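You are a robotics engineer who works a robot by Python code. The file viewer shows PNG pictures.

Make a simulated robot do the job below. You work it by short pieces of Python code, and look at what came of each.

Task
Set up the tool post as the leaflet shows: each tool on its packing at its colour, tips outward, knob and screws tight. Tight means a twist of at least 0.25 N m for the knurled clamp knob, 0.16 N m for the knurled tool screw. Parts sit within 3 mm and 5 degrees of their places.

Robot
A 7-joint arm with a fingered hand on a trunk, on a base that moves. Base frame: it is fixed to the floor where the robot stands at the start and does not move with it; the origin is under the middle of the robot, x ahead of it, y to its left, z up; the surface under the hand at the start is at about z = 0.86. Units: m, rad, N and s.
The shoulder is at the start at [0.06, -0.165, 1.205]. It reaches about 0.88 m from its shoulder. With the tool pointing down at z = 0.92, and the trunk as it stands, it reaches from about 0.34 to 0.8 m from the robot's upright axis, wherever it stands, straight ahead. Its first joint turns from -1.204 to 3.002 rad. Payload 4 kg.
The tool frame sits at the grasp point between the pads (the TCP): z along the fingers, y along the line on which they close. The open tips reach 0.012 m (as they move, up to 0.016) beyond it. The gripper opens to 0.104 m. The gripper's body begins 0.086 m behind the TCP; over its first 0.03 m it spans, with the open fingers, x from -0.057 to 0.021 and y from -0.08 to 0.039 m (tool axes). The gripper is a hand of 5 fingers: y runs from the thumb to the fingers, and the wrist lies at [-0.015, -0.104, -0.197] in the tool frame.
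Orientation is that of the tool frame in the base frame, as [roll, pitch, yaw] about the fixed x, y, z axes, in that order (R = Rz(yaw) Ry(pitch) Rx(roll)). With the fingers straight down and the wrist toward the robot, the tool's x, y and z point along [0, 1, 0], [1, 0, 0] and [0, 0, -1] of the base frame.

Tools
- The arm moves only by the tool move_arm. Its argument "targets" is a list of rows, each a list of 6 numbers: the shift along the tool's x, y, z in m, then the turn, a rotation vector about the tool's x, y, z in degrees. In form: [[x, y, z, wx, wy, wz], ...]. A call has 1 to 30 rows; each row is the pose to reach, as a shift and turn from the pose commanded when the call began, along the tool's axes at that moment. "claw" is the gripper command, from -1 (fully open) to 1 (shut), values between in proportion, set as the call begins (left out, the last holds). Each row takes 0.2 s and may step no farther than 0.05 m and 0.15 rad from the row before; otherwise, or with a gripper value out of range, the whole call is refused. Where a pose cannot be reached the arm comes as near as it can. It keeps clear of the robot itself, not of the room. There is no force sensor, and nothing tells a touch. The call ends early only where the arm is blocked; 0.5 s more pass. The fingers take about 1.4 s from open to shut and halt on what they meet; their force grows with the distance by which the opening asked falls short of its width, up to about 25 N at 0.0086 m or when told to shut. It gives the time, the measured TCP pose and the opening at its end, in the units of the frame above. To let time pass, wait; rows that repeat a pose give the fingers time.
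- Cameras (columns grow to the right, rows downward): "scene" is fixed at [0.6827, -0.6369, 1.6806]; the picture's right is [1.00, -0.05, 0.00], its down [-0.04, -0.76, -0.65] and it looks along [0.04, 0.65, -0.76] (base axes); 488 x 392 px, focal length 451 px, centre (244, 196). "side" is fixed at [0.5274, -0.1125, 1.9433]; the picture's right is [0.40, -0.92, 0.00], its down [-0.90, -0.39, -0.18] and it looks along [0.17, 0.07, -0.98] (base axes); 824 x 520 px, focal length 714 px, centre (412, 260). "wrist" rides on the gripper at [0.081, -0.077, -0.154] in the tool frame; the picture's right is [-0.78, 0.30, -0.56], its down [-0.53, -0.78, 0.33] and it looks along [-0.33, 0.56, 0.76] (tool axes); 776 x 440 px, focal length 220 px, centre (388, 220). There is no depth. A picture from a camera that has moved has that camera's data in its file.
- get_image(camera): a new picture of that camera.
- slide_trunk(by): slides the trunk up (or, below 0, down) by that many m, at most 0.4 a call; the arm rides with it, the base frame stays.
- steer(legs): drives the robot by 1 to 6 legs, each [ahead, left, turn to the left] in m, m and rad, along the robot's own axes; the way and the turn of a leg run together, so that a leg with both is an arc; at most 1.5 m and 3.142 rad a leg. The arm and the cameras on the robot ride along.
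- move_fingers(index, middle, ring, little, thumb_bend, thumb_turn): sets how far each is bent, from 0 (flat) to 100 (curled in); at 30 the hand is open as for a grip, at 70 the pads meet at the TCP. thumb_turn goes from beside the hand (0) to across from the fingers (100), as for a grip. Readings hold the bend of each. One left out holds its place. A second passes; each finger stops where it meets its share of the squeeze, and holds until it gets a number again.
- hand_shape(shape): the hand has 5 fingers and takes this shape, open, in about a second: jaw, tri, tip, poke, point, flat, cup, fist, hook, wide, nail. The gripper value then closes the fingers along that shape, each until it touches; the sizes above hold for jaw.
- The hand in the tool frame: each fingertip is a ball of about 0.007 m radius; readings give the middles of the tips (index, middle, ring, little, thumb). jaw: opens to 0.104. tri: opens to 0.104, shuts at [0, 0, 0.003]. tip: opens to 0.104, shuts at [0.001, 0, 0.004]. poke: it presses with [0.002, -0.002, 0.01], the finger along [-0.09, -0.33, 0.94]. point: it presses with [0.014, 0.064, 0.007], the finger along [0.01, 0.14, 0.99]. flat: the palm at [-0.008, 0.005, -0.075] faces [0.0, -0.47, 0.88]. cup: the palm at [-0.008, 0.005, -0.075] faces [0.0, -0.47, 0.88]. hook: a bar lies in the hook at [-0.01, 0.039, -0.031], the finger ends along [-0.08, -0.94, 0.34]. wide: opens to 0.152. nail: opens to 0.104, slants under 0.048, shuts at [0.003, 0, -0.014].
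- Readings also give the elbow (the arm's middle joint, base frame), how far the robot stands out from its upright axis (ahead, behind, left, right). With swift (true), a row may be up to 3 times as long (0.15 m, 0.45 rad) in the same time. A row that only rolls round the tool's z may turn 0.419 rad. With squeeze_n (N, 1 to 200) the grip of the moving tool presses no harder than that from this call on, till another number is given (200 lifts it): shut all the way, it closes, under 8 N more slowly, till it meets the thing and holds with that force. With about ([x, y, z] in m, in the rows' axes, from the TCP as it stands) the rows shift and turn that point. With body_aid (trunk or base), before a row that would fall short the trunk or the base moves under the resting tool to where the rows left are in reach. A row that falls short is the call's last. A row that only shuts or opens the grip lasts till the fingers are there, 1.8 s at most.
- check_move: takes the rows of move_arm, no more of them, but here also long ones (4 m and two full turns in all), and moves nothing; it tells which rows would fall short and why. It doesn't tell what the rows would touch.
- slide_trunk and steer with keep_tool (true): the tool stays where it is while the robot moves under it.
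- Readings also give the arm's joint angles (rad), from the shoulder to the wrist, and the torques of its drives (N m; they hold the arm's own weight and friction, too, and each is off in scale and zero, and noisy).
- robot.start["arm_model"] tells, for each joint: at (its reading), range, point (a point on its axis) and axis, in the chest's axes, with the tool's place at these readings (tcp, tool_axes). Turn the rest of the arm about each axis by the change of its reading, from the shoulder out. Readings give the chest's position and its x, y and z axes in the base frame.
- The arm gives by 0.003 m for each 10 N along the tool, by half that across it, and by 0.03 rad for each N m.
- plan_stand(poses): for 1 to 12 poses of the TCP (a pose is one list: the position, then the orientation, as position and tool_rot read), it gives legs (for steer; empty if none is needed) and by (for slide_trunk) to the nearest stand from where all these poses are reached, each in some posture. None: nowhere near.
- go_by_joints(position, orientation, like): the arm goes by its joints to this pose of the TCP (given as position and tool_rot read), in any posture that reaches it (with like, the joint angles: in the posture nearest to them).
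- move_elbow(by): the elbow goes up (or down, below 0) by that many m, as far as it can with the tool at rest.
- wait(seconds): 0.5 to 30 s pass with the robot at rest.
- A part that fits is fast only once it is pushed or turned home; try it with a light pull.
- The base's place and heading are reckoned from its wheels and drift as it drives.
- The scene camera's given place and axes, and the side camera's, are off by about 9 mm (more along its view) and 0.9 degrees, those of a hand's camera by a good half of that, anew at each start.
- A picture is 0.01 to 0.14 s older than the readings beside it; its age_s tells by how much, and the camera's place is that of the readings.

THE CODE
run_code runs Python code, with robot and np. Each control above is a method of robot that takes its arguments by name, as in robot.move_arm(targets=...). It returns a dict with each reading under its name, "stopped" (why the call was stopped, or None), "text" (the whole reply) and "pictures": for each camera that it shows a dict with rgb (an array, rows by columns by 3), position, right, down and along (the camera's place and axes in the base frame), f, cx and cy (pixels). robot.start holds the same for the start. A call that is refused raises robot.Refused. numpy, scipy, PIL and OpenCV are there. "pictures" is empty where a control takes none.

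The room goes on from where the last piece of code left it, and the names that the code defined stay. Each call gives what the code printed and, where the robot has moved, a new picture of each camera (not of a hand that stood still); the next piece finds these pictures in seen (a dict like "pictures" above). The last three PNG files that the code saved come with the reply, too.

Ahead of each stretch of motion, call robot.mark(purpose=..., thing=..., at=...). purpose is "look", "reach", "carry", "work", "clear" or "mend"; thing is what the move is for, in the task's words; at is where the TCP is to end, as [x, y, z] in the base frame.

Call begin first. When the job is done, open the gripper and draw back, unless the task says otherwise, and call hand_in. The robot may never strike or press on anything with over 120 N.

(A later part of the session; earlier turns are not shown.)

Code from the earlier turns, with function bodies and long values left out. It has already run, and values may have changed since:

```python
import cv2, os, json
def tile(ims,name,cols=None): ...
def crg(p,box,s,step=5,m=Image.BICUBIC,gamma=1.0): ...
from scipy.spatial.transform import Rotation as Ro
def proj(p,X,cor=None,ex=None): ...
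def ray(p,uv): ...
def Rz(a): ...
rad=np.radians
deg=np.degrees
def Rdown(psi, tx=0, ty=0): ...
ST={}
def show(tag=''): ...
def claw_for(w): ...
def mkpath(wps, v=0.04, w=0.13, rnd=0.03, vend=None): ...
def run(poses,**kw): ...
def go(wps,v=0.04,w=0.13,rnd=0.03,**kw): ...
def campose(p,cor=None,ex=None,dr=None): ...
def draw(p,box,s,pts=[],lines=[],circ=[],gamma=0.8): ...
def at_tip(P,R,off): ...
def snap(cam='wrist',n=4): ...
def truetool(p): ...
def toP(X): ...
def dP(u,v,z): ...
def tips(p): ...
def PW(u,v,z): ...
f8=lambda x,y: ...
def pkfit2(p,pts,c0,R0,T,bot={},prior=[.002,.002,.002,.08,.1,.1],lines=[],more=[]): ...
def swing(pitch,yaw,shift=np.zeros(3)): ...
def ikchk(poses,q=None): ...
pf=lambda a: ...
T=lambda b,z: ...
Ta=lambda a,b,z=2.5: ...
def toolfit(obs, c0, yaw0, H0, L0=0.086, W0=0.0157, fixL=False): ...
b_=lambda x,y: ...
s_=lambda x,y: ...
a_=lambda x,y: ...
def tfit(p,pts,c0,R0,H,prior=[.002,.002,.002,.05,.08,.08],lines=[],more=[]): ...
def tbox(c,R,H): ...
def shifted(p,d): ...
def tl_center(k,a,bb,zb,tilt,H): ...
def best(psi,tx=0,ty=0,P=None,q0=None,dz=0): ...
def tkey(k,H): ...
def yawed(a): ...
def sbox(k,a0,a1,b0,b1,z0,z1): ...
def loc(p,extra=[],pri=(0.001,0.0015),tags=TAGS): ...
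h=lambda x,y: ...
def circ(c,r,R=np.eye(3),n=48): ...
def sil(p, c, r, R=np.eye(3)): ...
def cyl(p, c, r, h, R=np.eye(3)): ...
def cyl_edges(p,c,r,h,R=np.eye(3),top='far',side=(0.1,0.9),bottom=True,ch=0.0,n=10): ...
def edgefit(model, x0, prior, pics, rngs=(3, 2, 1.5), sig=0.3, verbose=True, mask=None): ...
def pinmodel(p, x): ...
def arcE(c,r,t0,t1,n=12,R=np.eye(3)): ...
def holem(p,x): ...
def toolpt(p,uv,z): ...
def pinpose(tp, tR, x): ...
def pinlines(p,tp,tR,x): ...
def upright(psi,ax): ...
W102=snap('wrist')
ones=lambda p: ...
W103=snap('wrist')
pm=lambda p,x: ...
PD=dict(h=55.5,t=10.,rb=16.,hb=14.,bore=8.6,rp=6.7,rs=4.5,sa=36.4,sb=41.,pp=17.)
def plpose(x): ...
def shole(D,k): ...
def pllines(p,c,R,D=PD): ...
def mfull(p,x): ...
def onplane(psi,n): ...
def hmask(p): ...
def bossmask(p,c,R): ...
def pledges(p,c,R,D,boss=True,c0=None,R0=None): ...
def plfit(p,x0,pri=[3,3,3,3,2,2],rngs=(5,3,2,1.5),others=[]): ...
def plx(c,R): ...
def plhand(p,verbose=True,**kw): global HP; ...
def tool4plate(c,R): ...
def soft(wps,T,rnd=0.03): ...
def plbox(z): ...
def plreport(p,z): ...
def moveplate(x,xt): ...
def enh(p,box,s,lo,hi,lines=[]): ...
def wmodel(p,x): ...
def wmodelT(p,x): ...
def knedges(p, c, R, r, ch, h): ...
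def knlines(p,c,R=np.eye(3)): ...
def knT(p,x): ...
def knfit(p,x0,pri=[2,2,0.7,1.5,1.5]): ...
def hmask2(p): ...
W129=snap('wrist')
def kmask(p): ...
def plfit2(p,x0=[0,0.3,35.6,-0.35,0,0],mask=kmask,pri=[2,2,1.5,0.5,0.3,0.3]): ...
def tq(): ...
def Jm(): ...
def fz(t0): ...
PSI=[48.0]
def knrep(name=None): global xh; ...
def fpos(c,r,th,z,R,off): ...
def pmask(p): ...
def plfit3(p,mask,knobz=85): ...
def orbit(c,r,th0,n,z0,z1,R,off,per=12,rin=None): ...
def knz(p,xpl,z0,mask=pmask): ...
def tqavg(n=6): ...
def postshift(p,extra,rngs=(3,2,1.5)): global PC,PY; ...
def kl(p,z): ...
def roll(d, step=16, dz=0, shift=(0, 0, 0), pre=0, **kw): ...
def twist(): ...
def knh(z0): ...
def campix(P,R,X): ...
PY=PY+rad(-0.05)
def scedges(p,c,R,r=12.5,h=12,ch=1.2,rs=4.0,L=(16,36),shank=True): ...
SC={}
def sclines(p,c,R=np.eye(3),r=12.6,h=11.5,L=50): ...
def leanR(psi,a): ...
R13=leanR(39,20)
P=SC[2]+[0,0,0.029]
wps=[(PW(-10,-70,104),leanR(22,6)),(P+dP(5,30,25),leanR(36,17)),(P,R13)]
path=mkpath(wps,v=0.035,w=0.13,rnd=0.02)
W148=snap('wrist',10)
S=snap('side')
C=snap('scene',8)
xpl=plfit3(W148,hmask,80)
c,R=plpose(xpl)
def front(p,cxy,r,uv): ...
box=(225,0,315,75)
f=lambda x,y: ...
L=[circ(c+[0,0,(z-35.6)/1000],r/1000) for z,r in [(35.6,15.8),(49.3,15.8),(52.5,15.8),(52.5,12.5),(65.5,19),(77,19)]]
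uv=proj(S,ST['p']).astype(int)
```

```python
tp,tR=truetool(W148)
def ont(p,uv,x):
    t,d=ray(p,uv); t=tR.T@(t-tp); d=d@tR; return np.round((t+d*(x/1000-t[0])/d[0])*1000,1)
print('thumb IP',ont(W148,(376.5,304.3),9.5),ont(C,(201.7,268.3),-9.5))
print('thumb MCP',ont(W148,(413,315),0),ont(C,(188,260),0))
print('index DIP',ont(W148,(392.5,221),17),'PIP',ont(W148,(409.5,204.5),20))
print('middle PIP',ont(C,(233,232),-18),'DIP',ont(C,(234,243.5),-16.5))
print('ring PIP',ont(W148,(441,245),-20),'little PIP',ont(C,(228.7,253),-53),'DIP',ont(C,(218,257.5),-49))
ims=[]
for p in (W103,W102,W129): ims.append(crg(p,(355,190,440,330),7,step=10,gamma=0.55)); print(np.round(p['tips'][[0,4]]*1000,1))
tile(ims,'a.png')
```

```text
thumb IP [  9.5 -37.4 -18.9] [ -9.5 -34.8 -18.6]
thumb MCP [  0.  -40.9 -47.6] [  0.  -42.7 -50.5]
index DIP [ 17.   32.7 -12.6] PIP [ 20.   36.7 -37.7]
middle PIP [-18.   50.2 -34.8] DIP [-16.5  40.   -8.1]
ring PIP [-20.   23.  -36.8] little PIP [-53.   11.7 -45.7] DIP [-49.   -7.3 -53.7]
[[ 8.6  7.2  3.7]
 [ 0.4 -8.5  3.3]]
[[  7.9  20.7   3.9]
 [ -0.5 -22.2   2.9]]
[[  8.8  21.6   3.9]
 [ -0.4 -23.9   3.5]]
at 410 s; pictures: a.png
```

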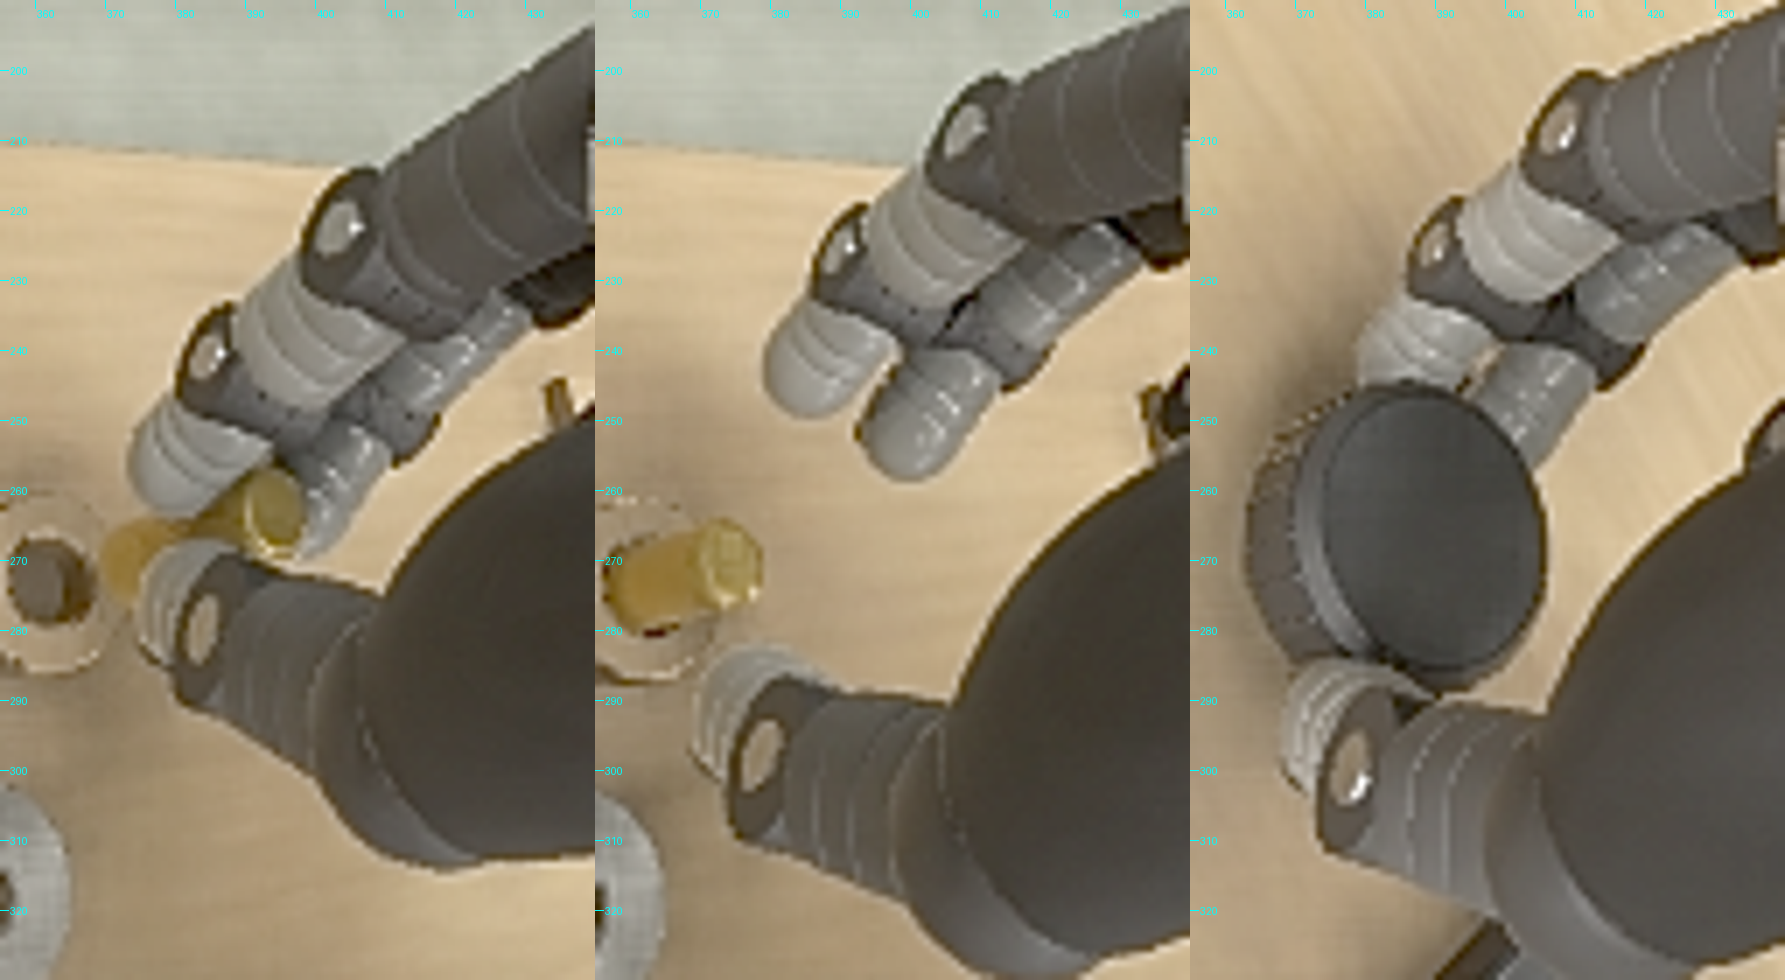

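```python
def scT(p,x):
    tp,tR=truetool(p); return tp+tR@np.array(x[:3])/1000,tR@Ro.from_rotvec(rad([x[3],x[4],0])).as_matrix()@np.diag([1,-1,-1.])
def scworld(p,c0,zpri=0.7):
    x=edgefit(lambda p,x:scedges(p,x/1000,np.eye(3),12.5,12.9,shank=False),c0*1000,[2,2,zpri],[p],rngs=(4,3,2,1.5),mask=hmask2); tp,tR=truetool(p); rel=tR.T@(x/1000-tp); print('  head top in tool',np.round(rel*1000,1)); return x/1000,rel
R14=Rdown(30); hov=SC[2]+[0,0,0.017]-np.array([-0.001,0.001,0.0005])
go([(hov,R14)],v=0.02,w=0.12); PSI[0]=30; show(); print(ST['r']['fingertips'])
W149=snap('wrist'); c,rel=scworld(W149,SC[2])
draw(W149,(325,215,435,325),9,lines=sclines(W149,c,h=12.9),circ=[(t,0.007) for t in tips(W149)[[0,1,4]]],gamma=0.7).save('a.png')
```

```text
t 411.1 p [ 0.6565 -0.1967  0.94  ] psi 30.0 err mm [-1.3 -0.7 -0.2] deg [ 0.09  0.06 -0.03] w 0.0391 stop None q [1.803, 1.819, -1.986, 2.087, -2.002, 0.84, -2.667]
[[0.0075, 0.0263, 0.0038], [-0.0086, 0.0278, 0.0037], [-0.025, -0.0072, -0.056], [-0.0359, -0.0077, -0.0623], [0.0003, -0.0287, 0.003]]
  n [31] med 0.22 x [ 657.07 -197.02  924.34] sd [0.75 0.32 1.24]
  head top in tool [-0.5 -1.  17.1]
at 411 s; pictures: scene, wrist, side, a.png
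```

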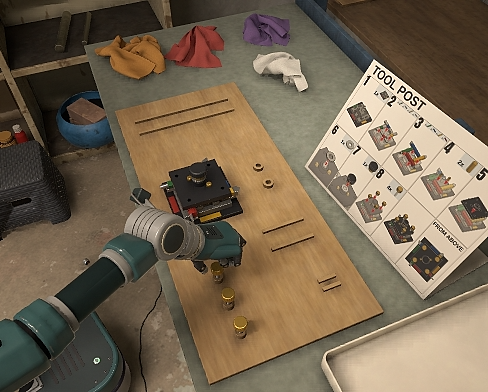

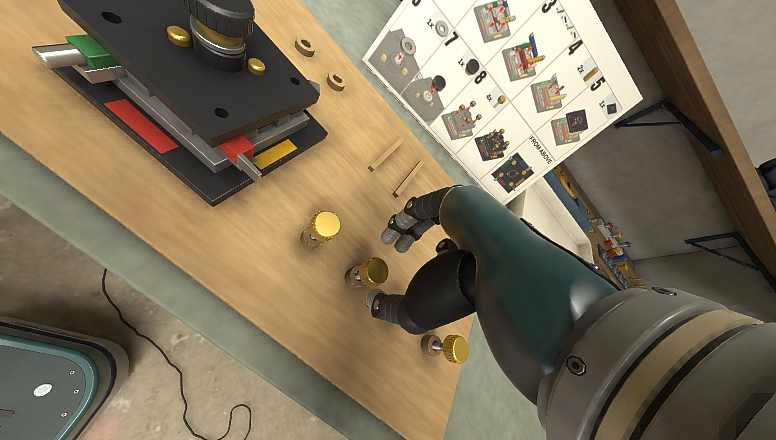

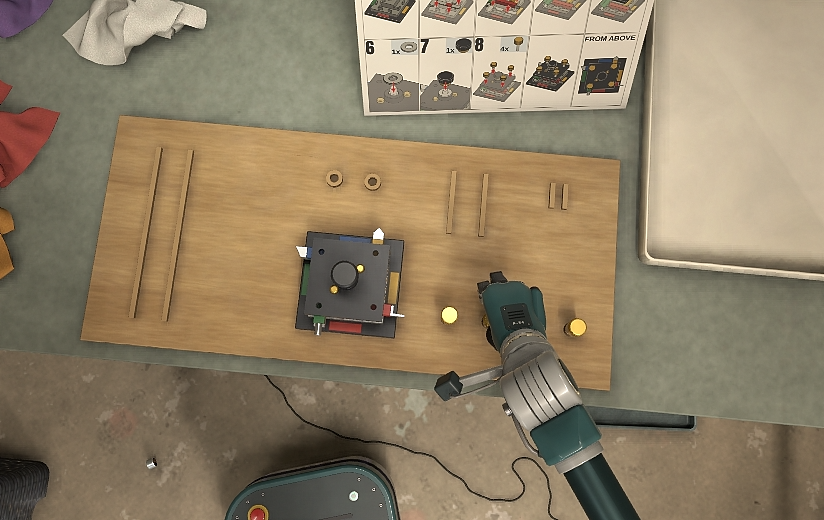

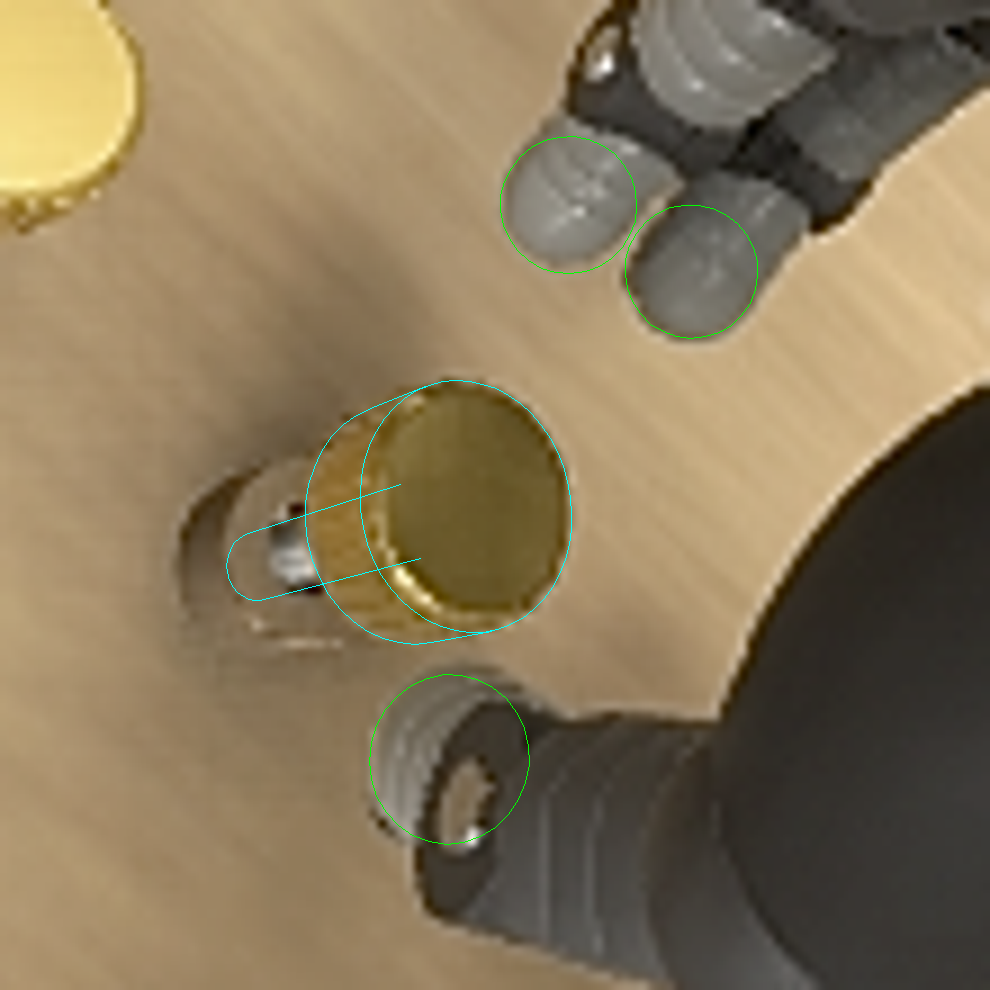

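```python
def scfit(p,x0,pri=[2,2,0.6,2,2],shank=False):
    return edgefit(lambda p,x:scedges(p,*scT(p,x),12.5,12.9,L=(37,48),shank=shank),x0,pri,[p],rngs=(3,2,1.5),mask=hmask2)
def pickscrew(rel,R,name):
    g=ST['cp']+R@(rel-np.array([0,0.0003,-0.0027]))
    go([(g,R)],v=0.011,claw=claw_for(0.034)); run([(g,R)]*2,claw=1,squeeze_n=14); show(); print(ST['r']['fingertips'])
    robot.mark(purpose='carry',thing=name,at=list(map(float,PW(*(shole(PD,HOLE)[:2]*1000),80))))
    run([(g+[0,0,z/1000],R) for z in (5,13,22,30)]); show(); print(ST['r']['fingertips'])
HOLE=2; pickscrew(rel,R14,'first tool screw')
W150=snap('wrist'); C=snap('scene'); S=snap('side'); xh=scfit(W150,[0,0.3,-2.7,0,0])
uv=proj(C,ST['p']).astype(int)
tile([draw(W150,(345,235,415,305),13,lines=sclines(W150,*scT(W150,xh),h=12.9),gamma=0.7),draw(C,(uv[0]-20,uv[1]-12,uv[0]+20,uv[1]+28),22,lines=sclines(C,*scT(W150,xh),h=12.9),gamma=0.7)],'a.png')
```

```text
t 413.9 p [ 0.6558 -0.1952  0.9217] psi 30.0 err mm [-1.2  1.9  1.3] deg [-0.03 -0.23  0.02] w 0.0174 stop None q [1.773, 1.808, -2.028, 2.075, -2.053, 0.775, -2.632]
[[0.0075, 0.0148, 0.004], [-0.009, 0.0144, 0.0039], [-0.0255, -0.0067, -0.061], [-0.0357, -0.0071, -0.0682], [-0.0003, -0.0175, 0.002]]
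 t 415.4 p [ 0.6565 -0.1958  0.9507] psi 30.0 err mm [-0.5  1.3  0.3] deg [-0.03 -0.23  0.02] w 0.0171 stop None q [1.801, 1.829, -1.944, 2.101, -1.976, 0.873, -2.683]
[[0.0075, 0.0148, 0.004], [-0.009, 0.0144, 0.0039], [-0.0253, -0.0057, -0.0644], [-0.0372, -0.0052, -0.0708], [-0.0003, -0.0175, 0.002]]
  n [22] med 0.12 x [-0.35  0.18 -2.88 -0.58 -1.19] sd [0.48 0.45 0.61 1.99 2.42]
at 415 s; pictures: scene, wrist, side, a.png
```

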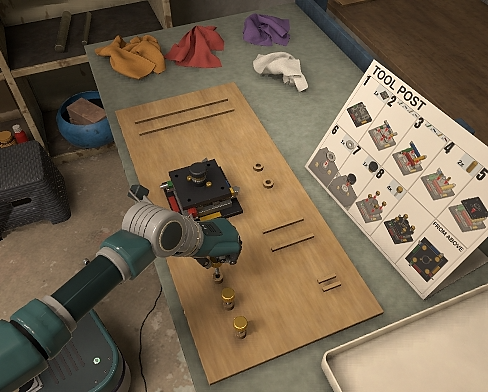

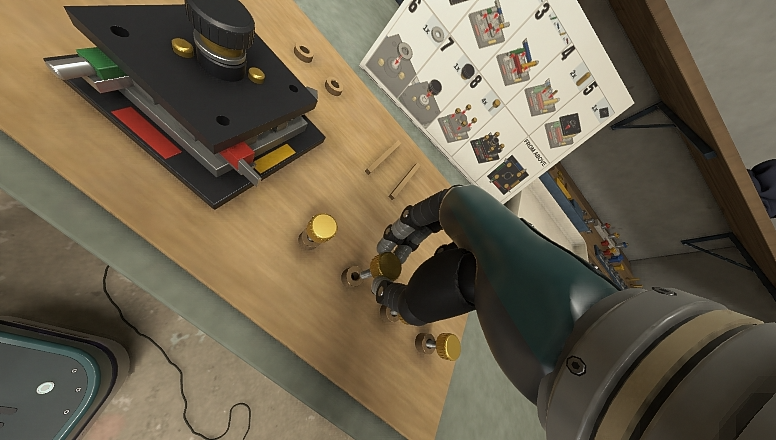

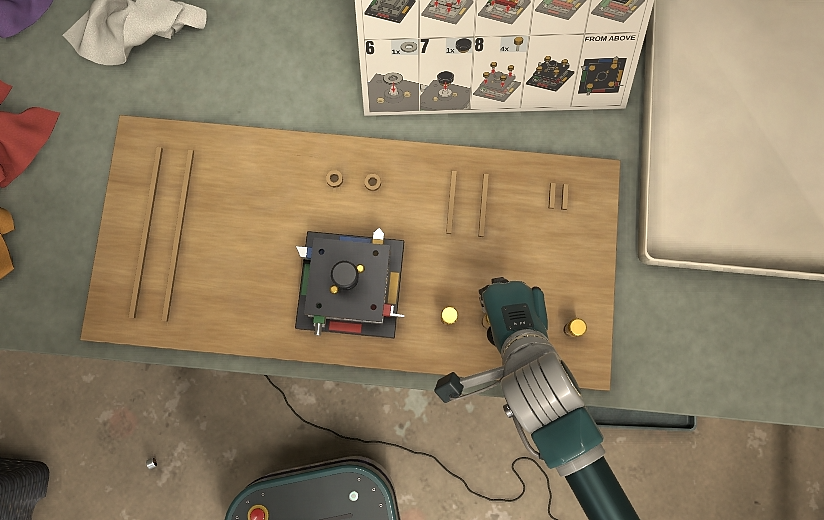

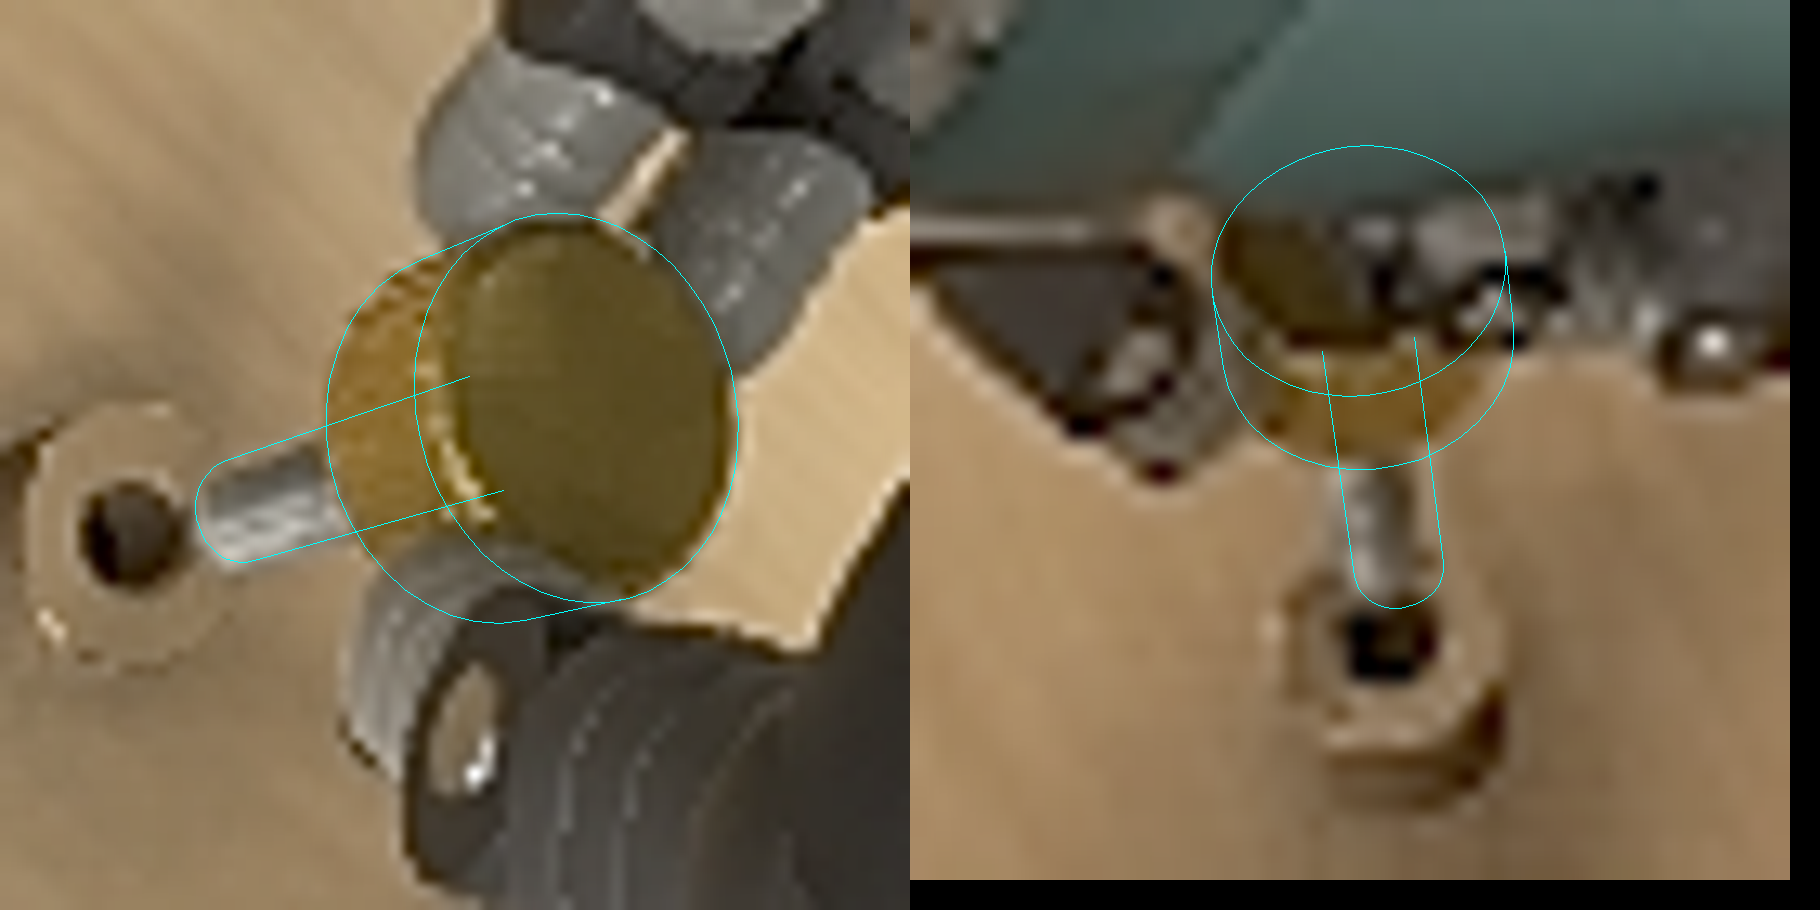

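```python
XPL=np.array([0,0.2,35.6,-0.2,0,0])
def holeW(k,x=None):
    c,R=plpose(XPL if x is None else x); return c+R@shole(PD,k)
def tipT(xh,L=50): return np.array(xh[:3])/1000+Ro.from_rotvec(rad([xh[3],xh[4],0])).as_matrix()[:,2]*L/1000
r=ST['r']; Rc=np.array(r['chest axes']).T; pc=np.array(r['chest position']); q0=np.array(r['joint angles'])
for k in range(4):
    P=holeW(k)+[0,0,0.038]; q=q0.copy(); out=[]
    for psi in (30,40,46,52,58):
        ok,m,q_=best(psi,P=P,q0=q); q=q_ if ok else q; out.append((psi,m if ok else None))
    q=q0.copy()
    for psi in (0,-40,-80,-120,-160,-200,-240,-260,-270,-280):
        ok,m,q_=best(psi,P=P,q0=q); q=q_ if ok else q; out.append((psi,m if ok else None))
    print(k,np.round(P,3),[(a,None if b is None else float(b)) for a,b in out])
R15=Rdown(44); hov=at_tip(holeW(2)+[0,0,0.005],R15,tipT(xh))-np.array([-0.0005,0.0003,0.0003])
up=ST['cp']+[0,0,0.045]
wps=[(up+dP(0,6,0),Rdown(32)),(hov+dP(0,-40,10),R15),(hov+[0,0,0.005],R15),(hov,R15)]
path=soft(wps,11,rnd=0.012); ikchk(path); print(np.round([toP(p+R@tipT(xh)) for p,R in path]))
run(path); PSI[0]=44; show()
W151=snap('wrist'); C=snap('scene',8); S=snap('side')
```

```text
0 [0.653 0.068 0.972] [(30, 0.53), (40, 0.55), (46, 0.57), (52, 0.5), (58, 0.34), (0, 0.56), (-40, 0.38), (-80, 0.26), (-120, 0.17), (-160, 0.19), (-200, 0.44), (-240, 0.81), (-260, 0.64), (-270, 0.42), (-280, 0.16)]
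1 [0.58  0.041 0.972] [(30, 0.25), (40, 0.27), (46, 0.29), (52, 0.31), (58, 0.34), (0, 0.29), (-40, 0.35), (-80, 0.28), (-120, 0.25), (-160, 0.33), (-200, 0.56), (-240, 0.74), (-260, 0.46), (-270, 0.2), (-280, None)]
2 [ 0.607 -0.032  0.972] [(30, 0.25), (40, 0.28), (46, 0.31), (52, 0.33), (58, 0.2), (0, 0.24), (-40, 0.31), (-80, 0.25), (-120, 0.22), (-160, 0.27), (-200, 0.47), (-240, 0.78), (-260, 0.64), (-270, 0.45), (-280, 0.18)]
3 [ 0.68  -0.005  0.972] [(30, 0.53), (40, 0.56), (46, 0.42), (52, 0.25), (58, 0.06), (0, 0.51), (-40, 0.37), (-80, 0.26), (-120, 0.17), (-160, 0.17), (-200, 0.37), (-240, 0.72), (-260, 0.81), (-270, 0.6), (-280, 0.36)]
ik [(True, np.float64(0.31)), (True, np.float64(0.29)), (True, np.float64(0.27)), (True, np.float64(0.26)), (True, np.float64(0.31)), (True, np.float64(0.33)), (True, np.float64(0.32)), (True, np.float64(0.3)), (True, np.float64(0.29)), (True, np.float64(0.29)), (True, np.float64(0.29))] (True, np.float64(0.29)) [ 1.59  1.45 -1.68  2.22 -2.03  0.98 -2.41]
[[ -34. -214.    9.]
 [ -34. -213.   18.]
 [ -34. -211.   34.]
 [ -34. -195.   50.]
 [ -35. -162.   50.]
 [ -35. -127.   50.]
 [ -36.  -94.   50.]
 [ -36.  -68.   49.]
 [ -36.  -51.   46.]
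 [ -36.  -42.   44.]
 [ -36.  -42.   40.]]
 t 418.0 p [ 0.6066 -0.0324  0.9855] psi 43.8 err mm [ 0.6 -0.3 -0. ] deg [-0.09  0.29  0.21] w 0.0171 stop None q [1.712, 1.452, -1.819, 2.239, -2.054, 0.965, -2.379]
at 418 s; pictures: scene, wrist, side
```

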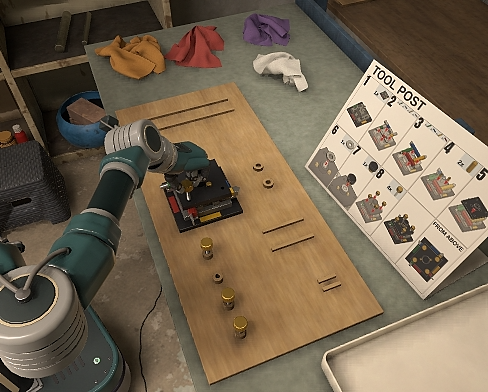

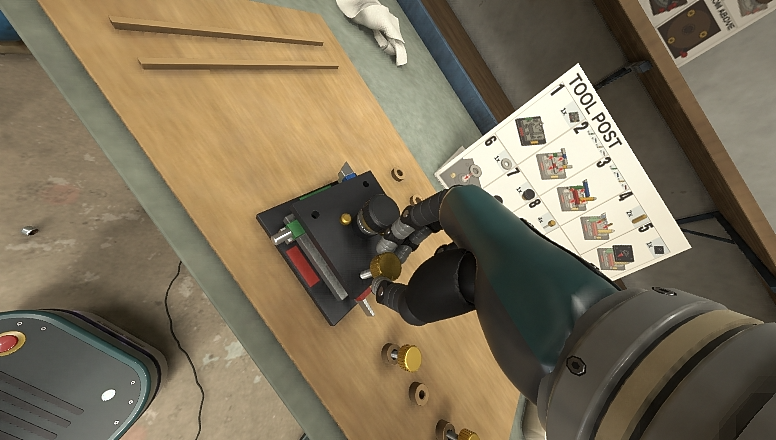

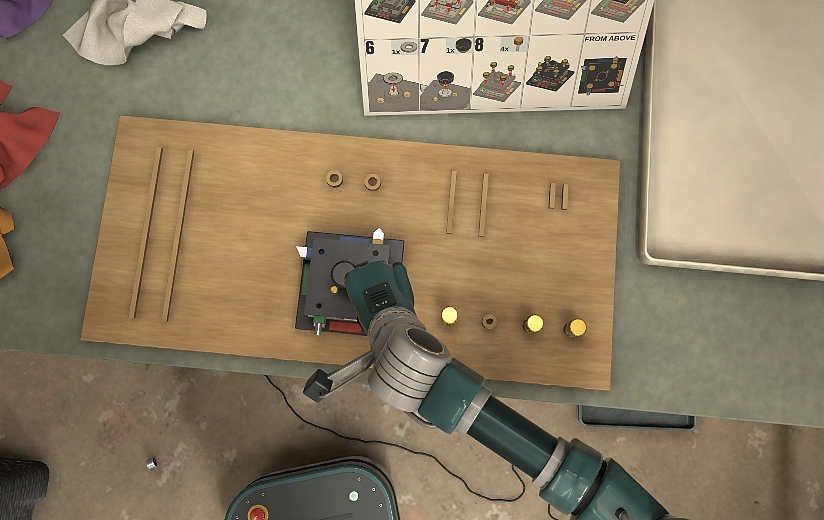

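```python
def smask(p):
    m=hmask(p); cv2.line(m,(386,267),(364,274),0,12); cv2.circle(m,(385,267),20,0,-1); return m
def scedges2(p,c,R,L=50):
    X,T=scedges(p,c,R,12.5,12.9,L=(37,47),shank=True); z=R[:,2]; t=R.T@(campose(p)[0]-c); a0=np.arctan2(t[1],t[0])
    X2,T2=arcE(c-z*(L-0.4)/1000,0.0037,a0-0.9,a0+0.9,5,R); return np.r_[X,X2],np.r_[T,T2]
def schover(k,xh,Cpic=None,show_=True):
    p=snap('wrist',6); xpl=plfit3(p,smask,80.5)
    xh=edgefit(lambda p,x:scedges2(p,*scT(p,x)),xh,[1,1,0.4,1.5,1.5],[p],rngs=(2,1.5),mask=hmask2)
    c,R=scT(p,xh); tip=c-R[:,2]*0.05; h=holeW(k,xpl); d=(tip-h)@Rz(PY)*1000; print('  tip - hole (post mm)',np.round(d,2),'head - hole',np.round((c-h)@Rz(PY)*1000,2),'lean',np.round(deg(R[:2,2]),2))
    if show_:
        Cp=snap('scene',8); xc=edgefit(lambda p,x:pledges(p,*plpose(x),PD,boss=False,c0=plpose(XPL)[0],R0=plpose(XPL)[1]),XPL,[1,1,0.01,0.1,0.01,0.01],[Cp],rngs=(1.5,1.5)); hc=holeW(k,xc); uv=proj(Cp,hc).astype(int)
        tile([draw(p,(345,245,400,300),16,lines=sclines(p,c,R,h=12.9)+[circ(h,0.0041)],gamma=0.6),draw(Cp,(uv[0]-13,uv[1]-20,uv[0]+13,uv[1]+6),34,lines=sclines(Cp,c-h+hc,R,h=12.9)+[circ(hc,0.0041)],gamma=0.6)],'a.png')
    return p,xh,tip-h,R
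W151,xh,d,Rs=schover(2,xh)
```

```text
n [57] med 0.08 x [-1.54  0.09 36.44 -0.14 -0.04 -0.09] sd [0.27 0.16 0.51 0.16 0.28 0.24]
  n [37] med 0.15 x [-0.24  0.04 -2.91  0.39 -1.49] sd [0.25 0.29 0.37 0.44 0.42]
  tip - hole (post mm) [-0.83  0.12  3.81] head - hole [-1.05  1.13 53.8 ] lean [-0.57  1.04]
  n [107] med 0.49 x [-0.09  0.1  35.6  -0.22  0.    0.  ] sd [0.27 0.31 0.01 0.1  0.01 0.01]
at 418 s; pictures: a.png
```

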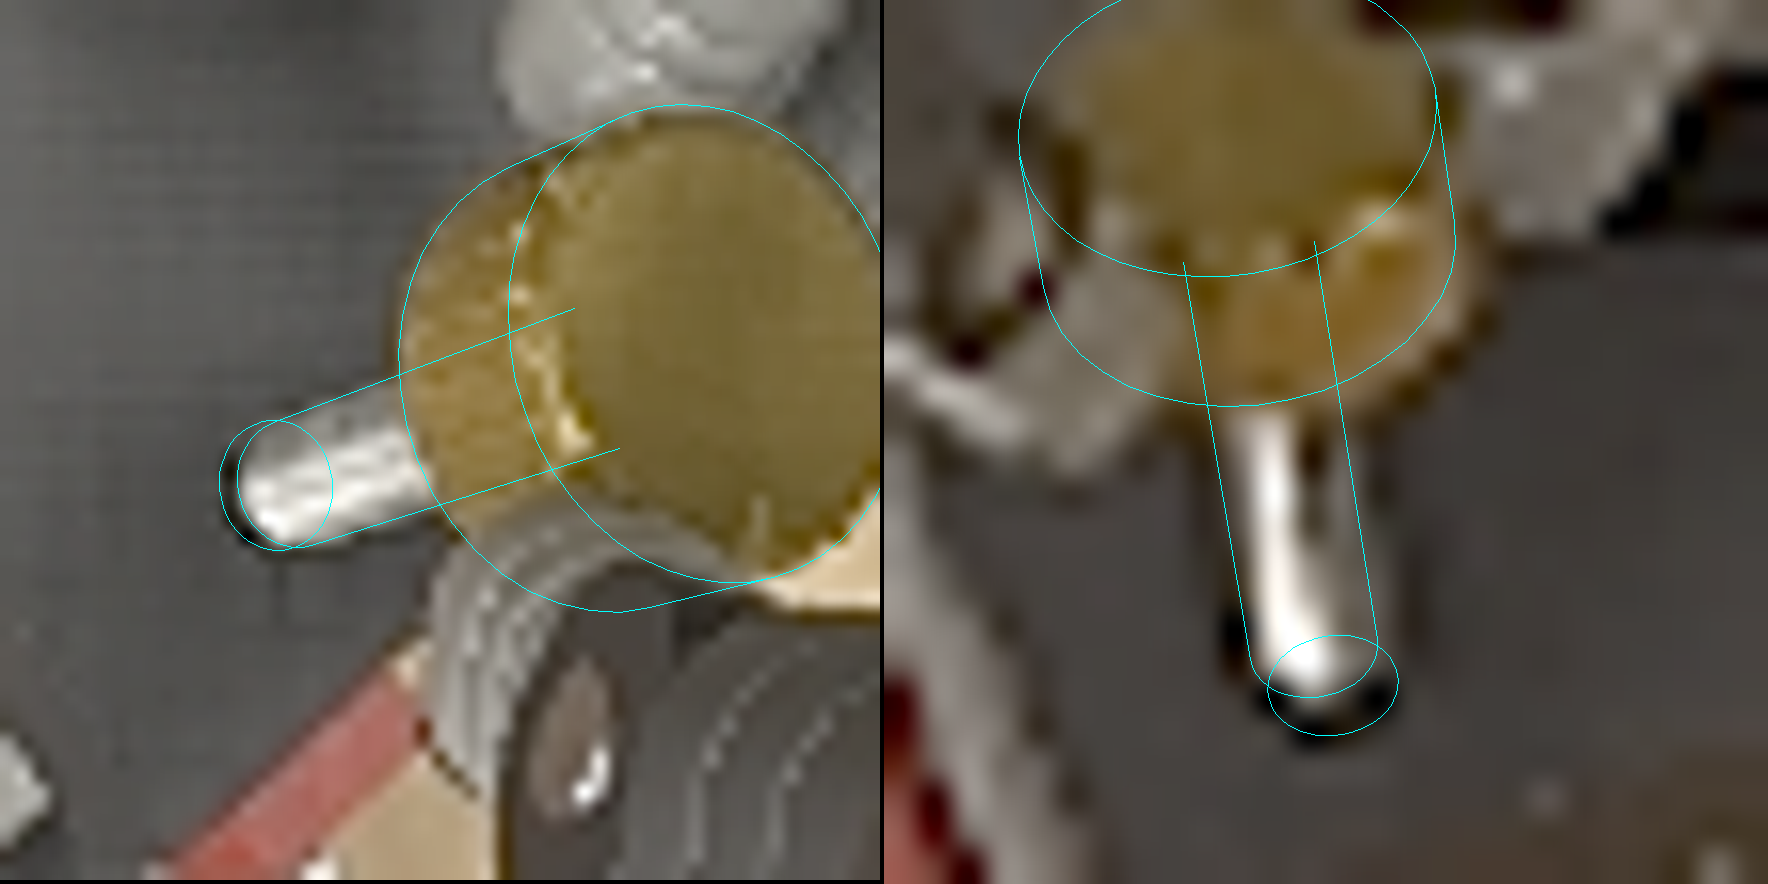

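```python
def feel(p0,R,first,steps,thr=2.5):
    run([(p0+[0,0,-first*k/1000],R) for k in (0.5,1)]); t0=tq(); e0=ST['p'][2]-ST['cp'][2]; show()
    for z in steps:
        zp=(p0[2]-ST['cp'][2])*1000
        run([(p0+[0,0,-(z+zp)/2000],R),(p0+[0,0,-z/1000],R)]); f=fz(t0); e=(ST['p'][2]-ST['cp'][2])*1000; print('  down',z,'Fz %.1f'%f,'err z %.1f'%e)
        if f>thr: break
    return f
p0=ST['cp']+dP(0.5,-0.2,0); f=feel(p0,R15,3,[6,9,12,15])
W152,xh,d,Rs=schover(2,xh)
```

```text
t 418.6 p [ 0.6071 -0.0327  0.983 ] psi 43.8 err mm [ 0.5 -0.6  0.5] deg [-0.09  0.29  0.21] w 0.0171 stop None q [1.707, 1.449, -1.822, 2.236, -2.061, 0.958, -2.379]
  down 6 Fz 0.6 err z 0.4
  down 9 Fz 0.6 err z 0.7
  down 12 Fz -0.3 err z -0.9
  down 15 Fz -1.2 err z -0.2
  n [57] med 0.08 x [-0.95  0.   35.89 -0.14  0.02 -0.  ] sd [0.3  0.17 0.55 0.15 0.27 0.23]
  n [31] med 0.26 x [-0.35 -0.69 -2.97 -3.41 -1.8 ] sd [0.32 0.45 0.39 1.33 1.51]
  tip - hole (post mm) [  2.66   0.44 -11.07] head - hole [-0.67  0.23 38.82] lean [-3.59 -1.32]
  n [108] med 0.46 x [-0.36 -0.16 35.6  -0.18 -0.   -0.  ] sd [0.27 0.3  0.01 0.1  0.01 0.01]
at 422 s; pictures: scene, wrist, side, a.png
```

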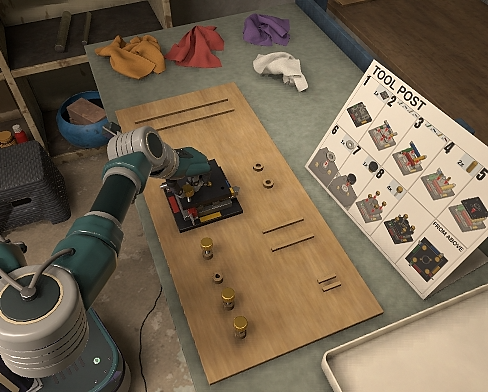

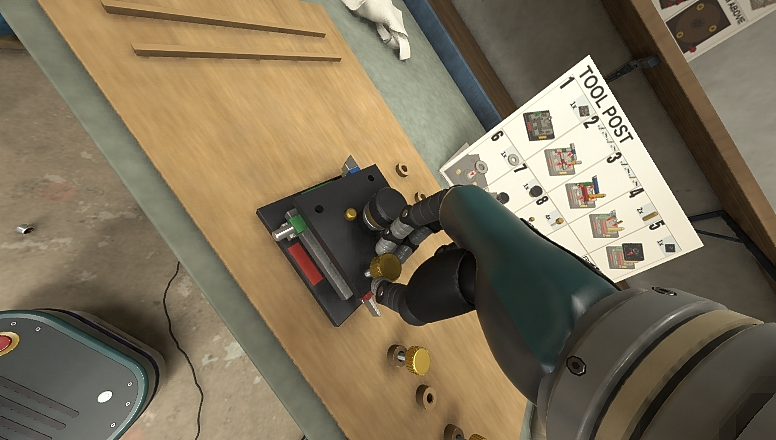

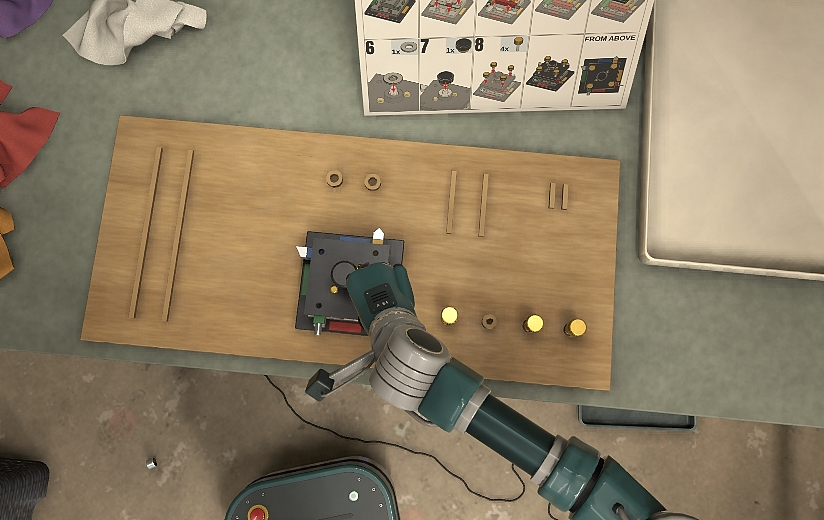

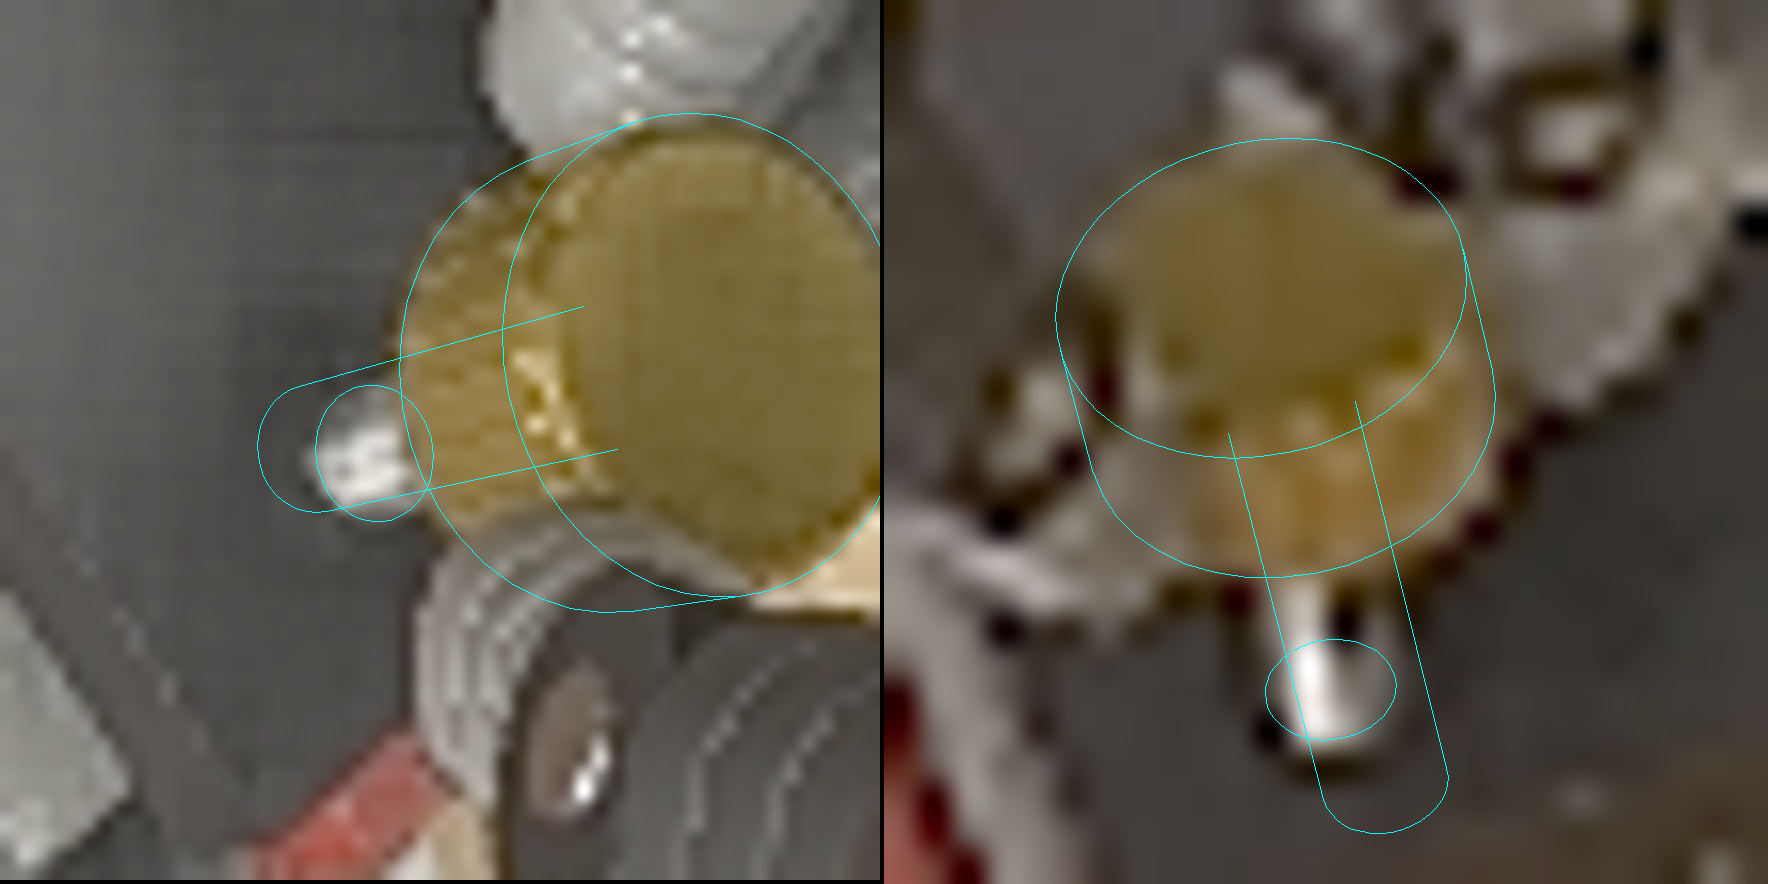

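```python
p0=ST['cp'].copy(); t0=tq()
for z in (2,4,6):
    run([(p0+[0,0,-z/1000],R15)]); f=fz(t0); print('  down',z,'Fz %.1f'%f,'err z %.1f'%((ST['p'][2]-ST['cp'][2])*1000),tq())
    if f>2.5: break
def schead(k,xh):
    p=snap('wrist',6); xpl=plfit3(p,smask,80.5); xh=scfit(p,[xh[0],xh[1],xh[2],0,0],pri=[1.5,1.5,0.3,0.3,0.3]); c,R=scT(p,xh); h=holeW(k,xpl)
    print('  head - hole',np.round((c-h)@Rz(PY)*1000,2),'top at %.1f'%((c-h)[2]*1000+35.6)); return p,xh,c-h
W153,xh,d=schead(2,xh)
```

```text
down 2 Fz 2.4 err z 1.5 [ 6.28 -1.39  7.18  0.94  0.17 -1.03  0.15]
  down 4 Fz 4.5 err z 3.3 [ 5.86 -0.1   6.84 -0.34  0.12 -0.56 -0.09]
  n [58] med 0.08 x [ 0.66 -0.21 36.06 -0.18  0.01 -0.  ] sd [0.31 0.17 0.56 0.15 0.27 0.23]
  n [22] med 0.26 x [-0.82 -0.53 -3.03 -0.   -0.01] sd [0.24 0.29 0.31 0.3  0.3 ]
  head - hole [-0.06 -0.01 38.24] top at 73.8
at 422 s; pictures: scene, wrist, side
```

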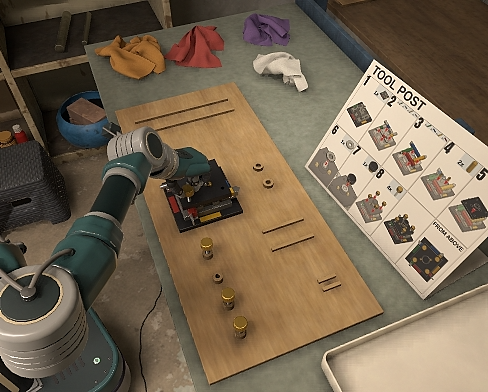

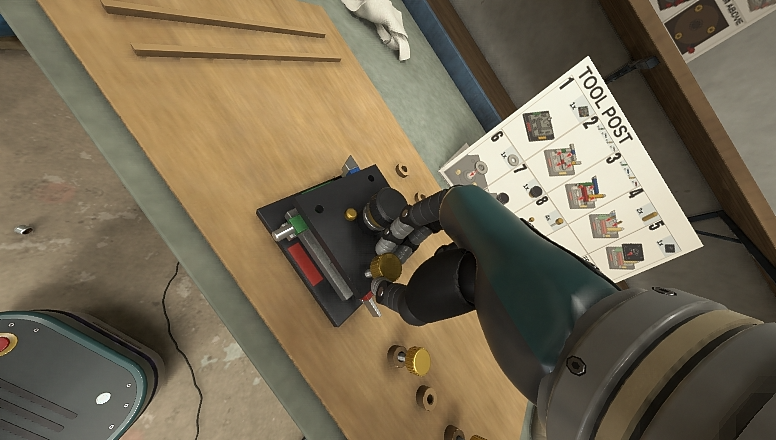

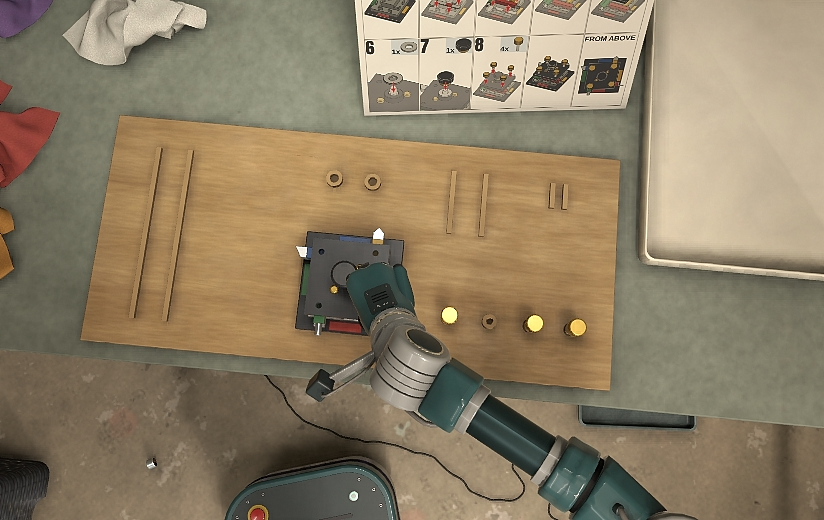

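```python
robot.mark(purpose='work',thing='first tool screw',at=list(map(float,ST['cp'])))
roll(142,step=16,dz=-0.5); show(); print(ST['r']['fingertips'],tq()); W154,xh,d=schead(2,xh)
if ST['r']['width']>0.014 and np.linalg.norm((ST['p']-ST['cp'])[:2])<0.0035 and tq()[6]<0.25:
    roll(142,step=16,dz=0.0); show(); print(ST['r']['fingertips'],tq()); W155,xh,d=schead(2,xh)
```

```text
t 424.8 p [ 0.6066 -0.0314  0.9691] psi -98.1 err mm [0.  0.7 2.1] deg [0.09 0.4  0.08] w 0.0187 stop None q [1.866, 0.759, -2.112, 1.735, -1.386, 1.857, 0.044]
[[0.0088, 0.0153, 0.0043], [-0.009, 0.0144, 0.0039], [-0.0244, -0.0051, -0.0662], [-0.0372, -0.0052, -0.0708], [0.0003, -0.0176, 0.0019]] [11.97 -1.62  6.9  -1.21  0.71  0.12 -0.07]
  n [58] med 0.20 x [-0.96  0.22 35.67 -1.27  0.12  0.02] sd [0.17 0.11 0.26 0.12 0.33 0.21]
  n [22] med 0.29 x [-0.49 -0.56 -3.07 -0.03  0.01] sd [0.23 0.34 0.3  0.3  0.3 ]
  head - hole [ 0.79  0.73 37.78] top at 73.4
 t 427.4 p [ 0.6059 -0.0319  0.9683] psi 119.7 err mm [-0.7  0.2  1.3] deg [0.03 0.17 0.29] w 0.0188 stop None q [1.913, 1.243, -2.128, 1.751, -0.871, 1.058, 1.862]
[[0.0084, 0.0139, 0.0027], [-0.0086, 0.015, 0.0031], [-0.0244, -0.0051, -0.0662], [-0.0372, -0.0052, -0.0708], [-0.0001, -0.0165, 0.0026]] [ 9.9  -2.88  7.74 -0.79  0.76 -0.92 -0.12]
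  n [40] med 0.06 x [-0.63  0.65 37.23 -1.59 -0.01  0.01] sd [0.25 0.36 0.81 0.16 0.25 0.25]
  n [22] med 0.25 x [-0.95 -0.02 -3.21 -0.01 -0.04] sd [0.28 0.32 0.4  0.3  0.31]
  head - hole [-0.11  0.36 37.18] top at 72.8
at 427 s; pictures: scene, wrist, side
```

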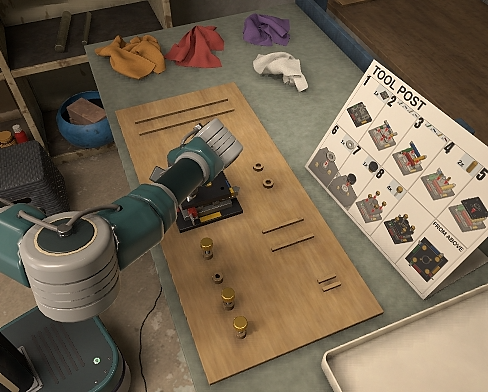

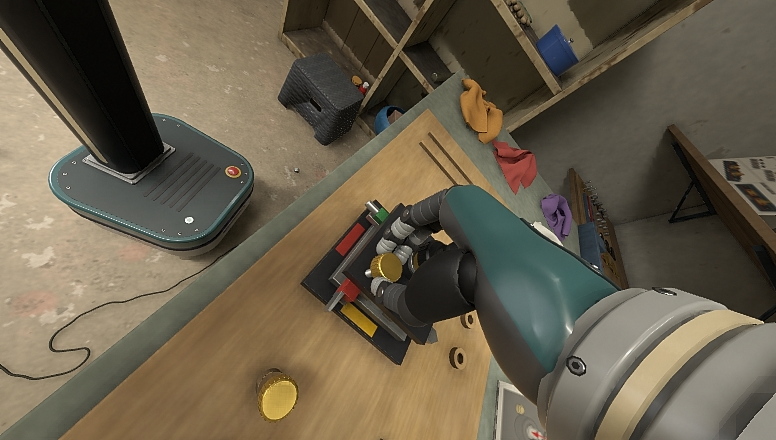

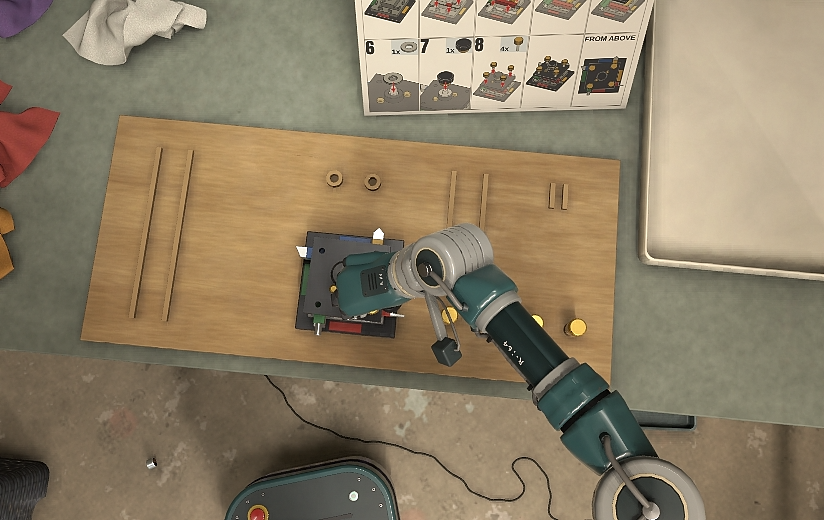

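```python
S=snap('side'); C=snap('scene'); a=postshift(S,plbox(36)); a=postshift(C,plbox(36)); a=postshift(W154,plbox(36))
Lb=[[PW(74.4*i,74.4*j,-14) for i,j in [(1,1),(-1,1),(-1,-1),(1,-1),(1,1)]]]+pllines(S,*plpose(XPL))[:6]
draw(S,(285,220,415,350),8,lines=Lb,gamma=0.6).save('a.png')
```

```text
123 [0.05 0.17 0.01] med 0.2177041289044207
113 [-0.21 -0.01 -0.  ] med 0.21910143285525346
108 [-0.67  0.91 -0.03] med 0.20175801344763714
at 427 s; pictures: a.png
```

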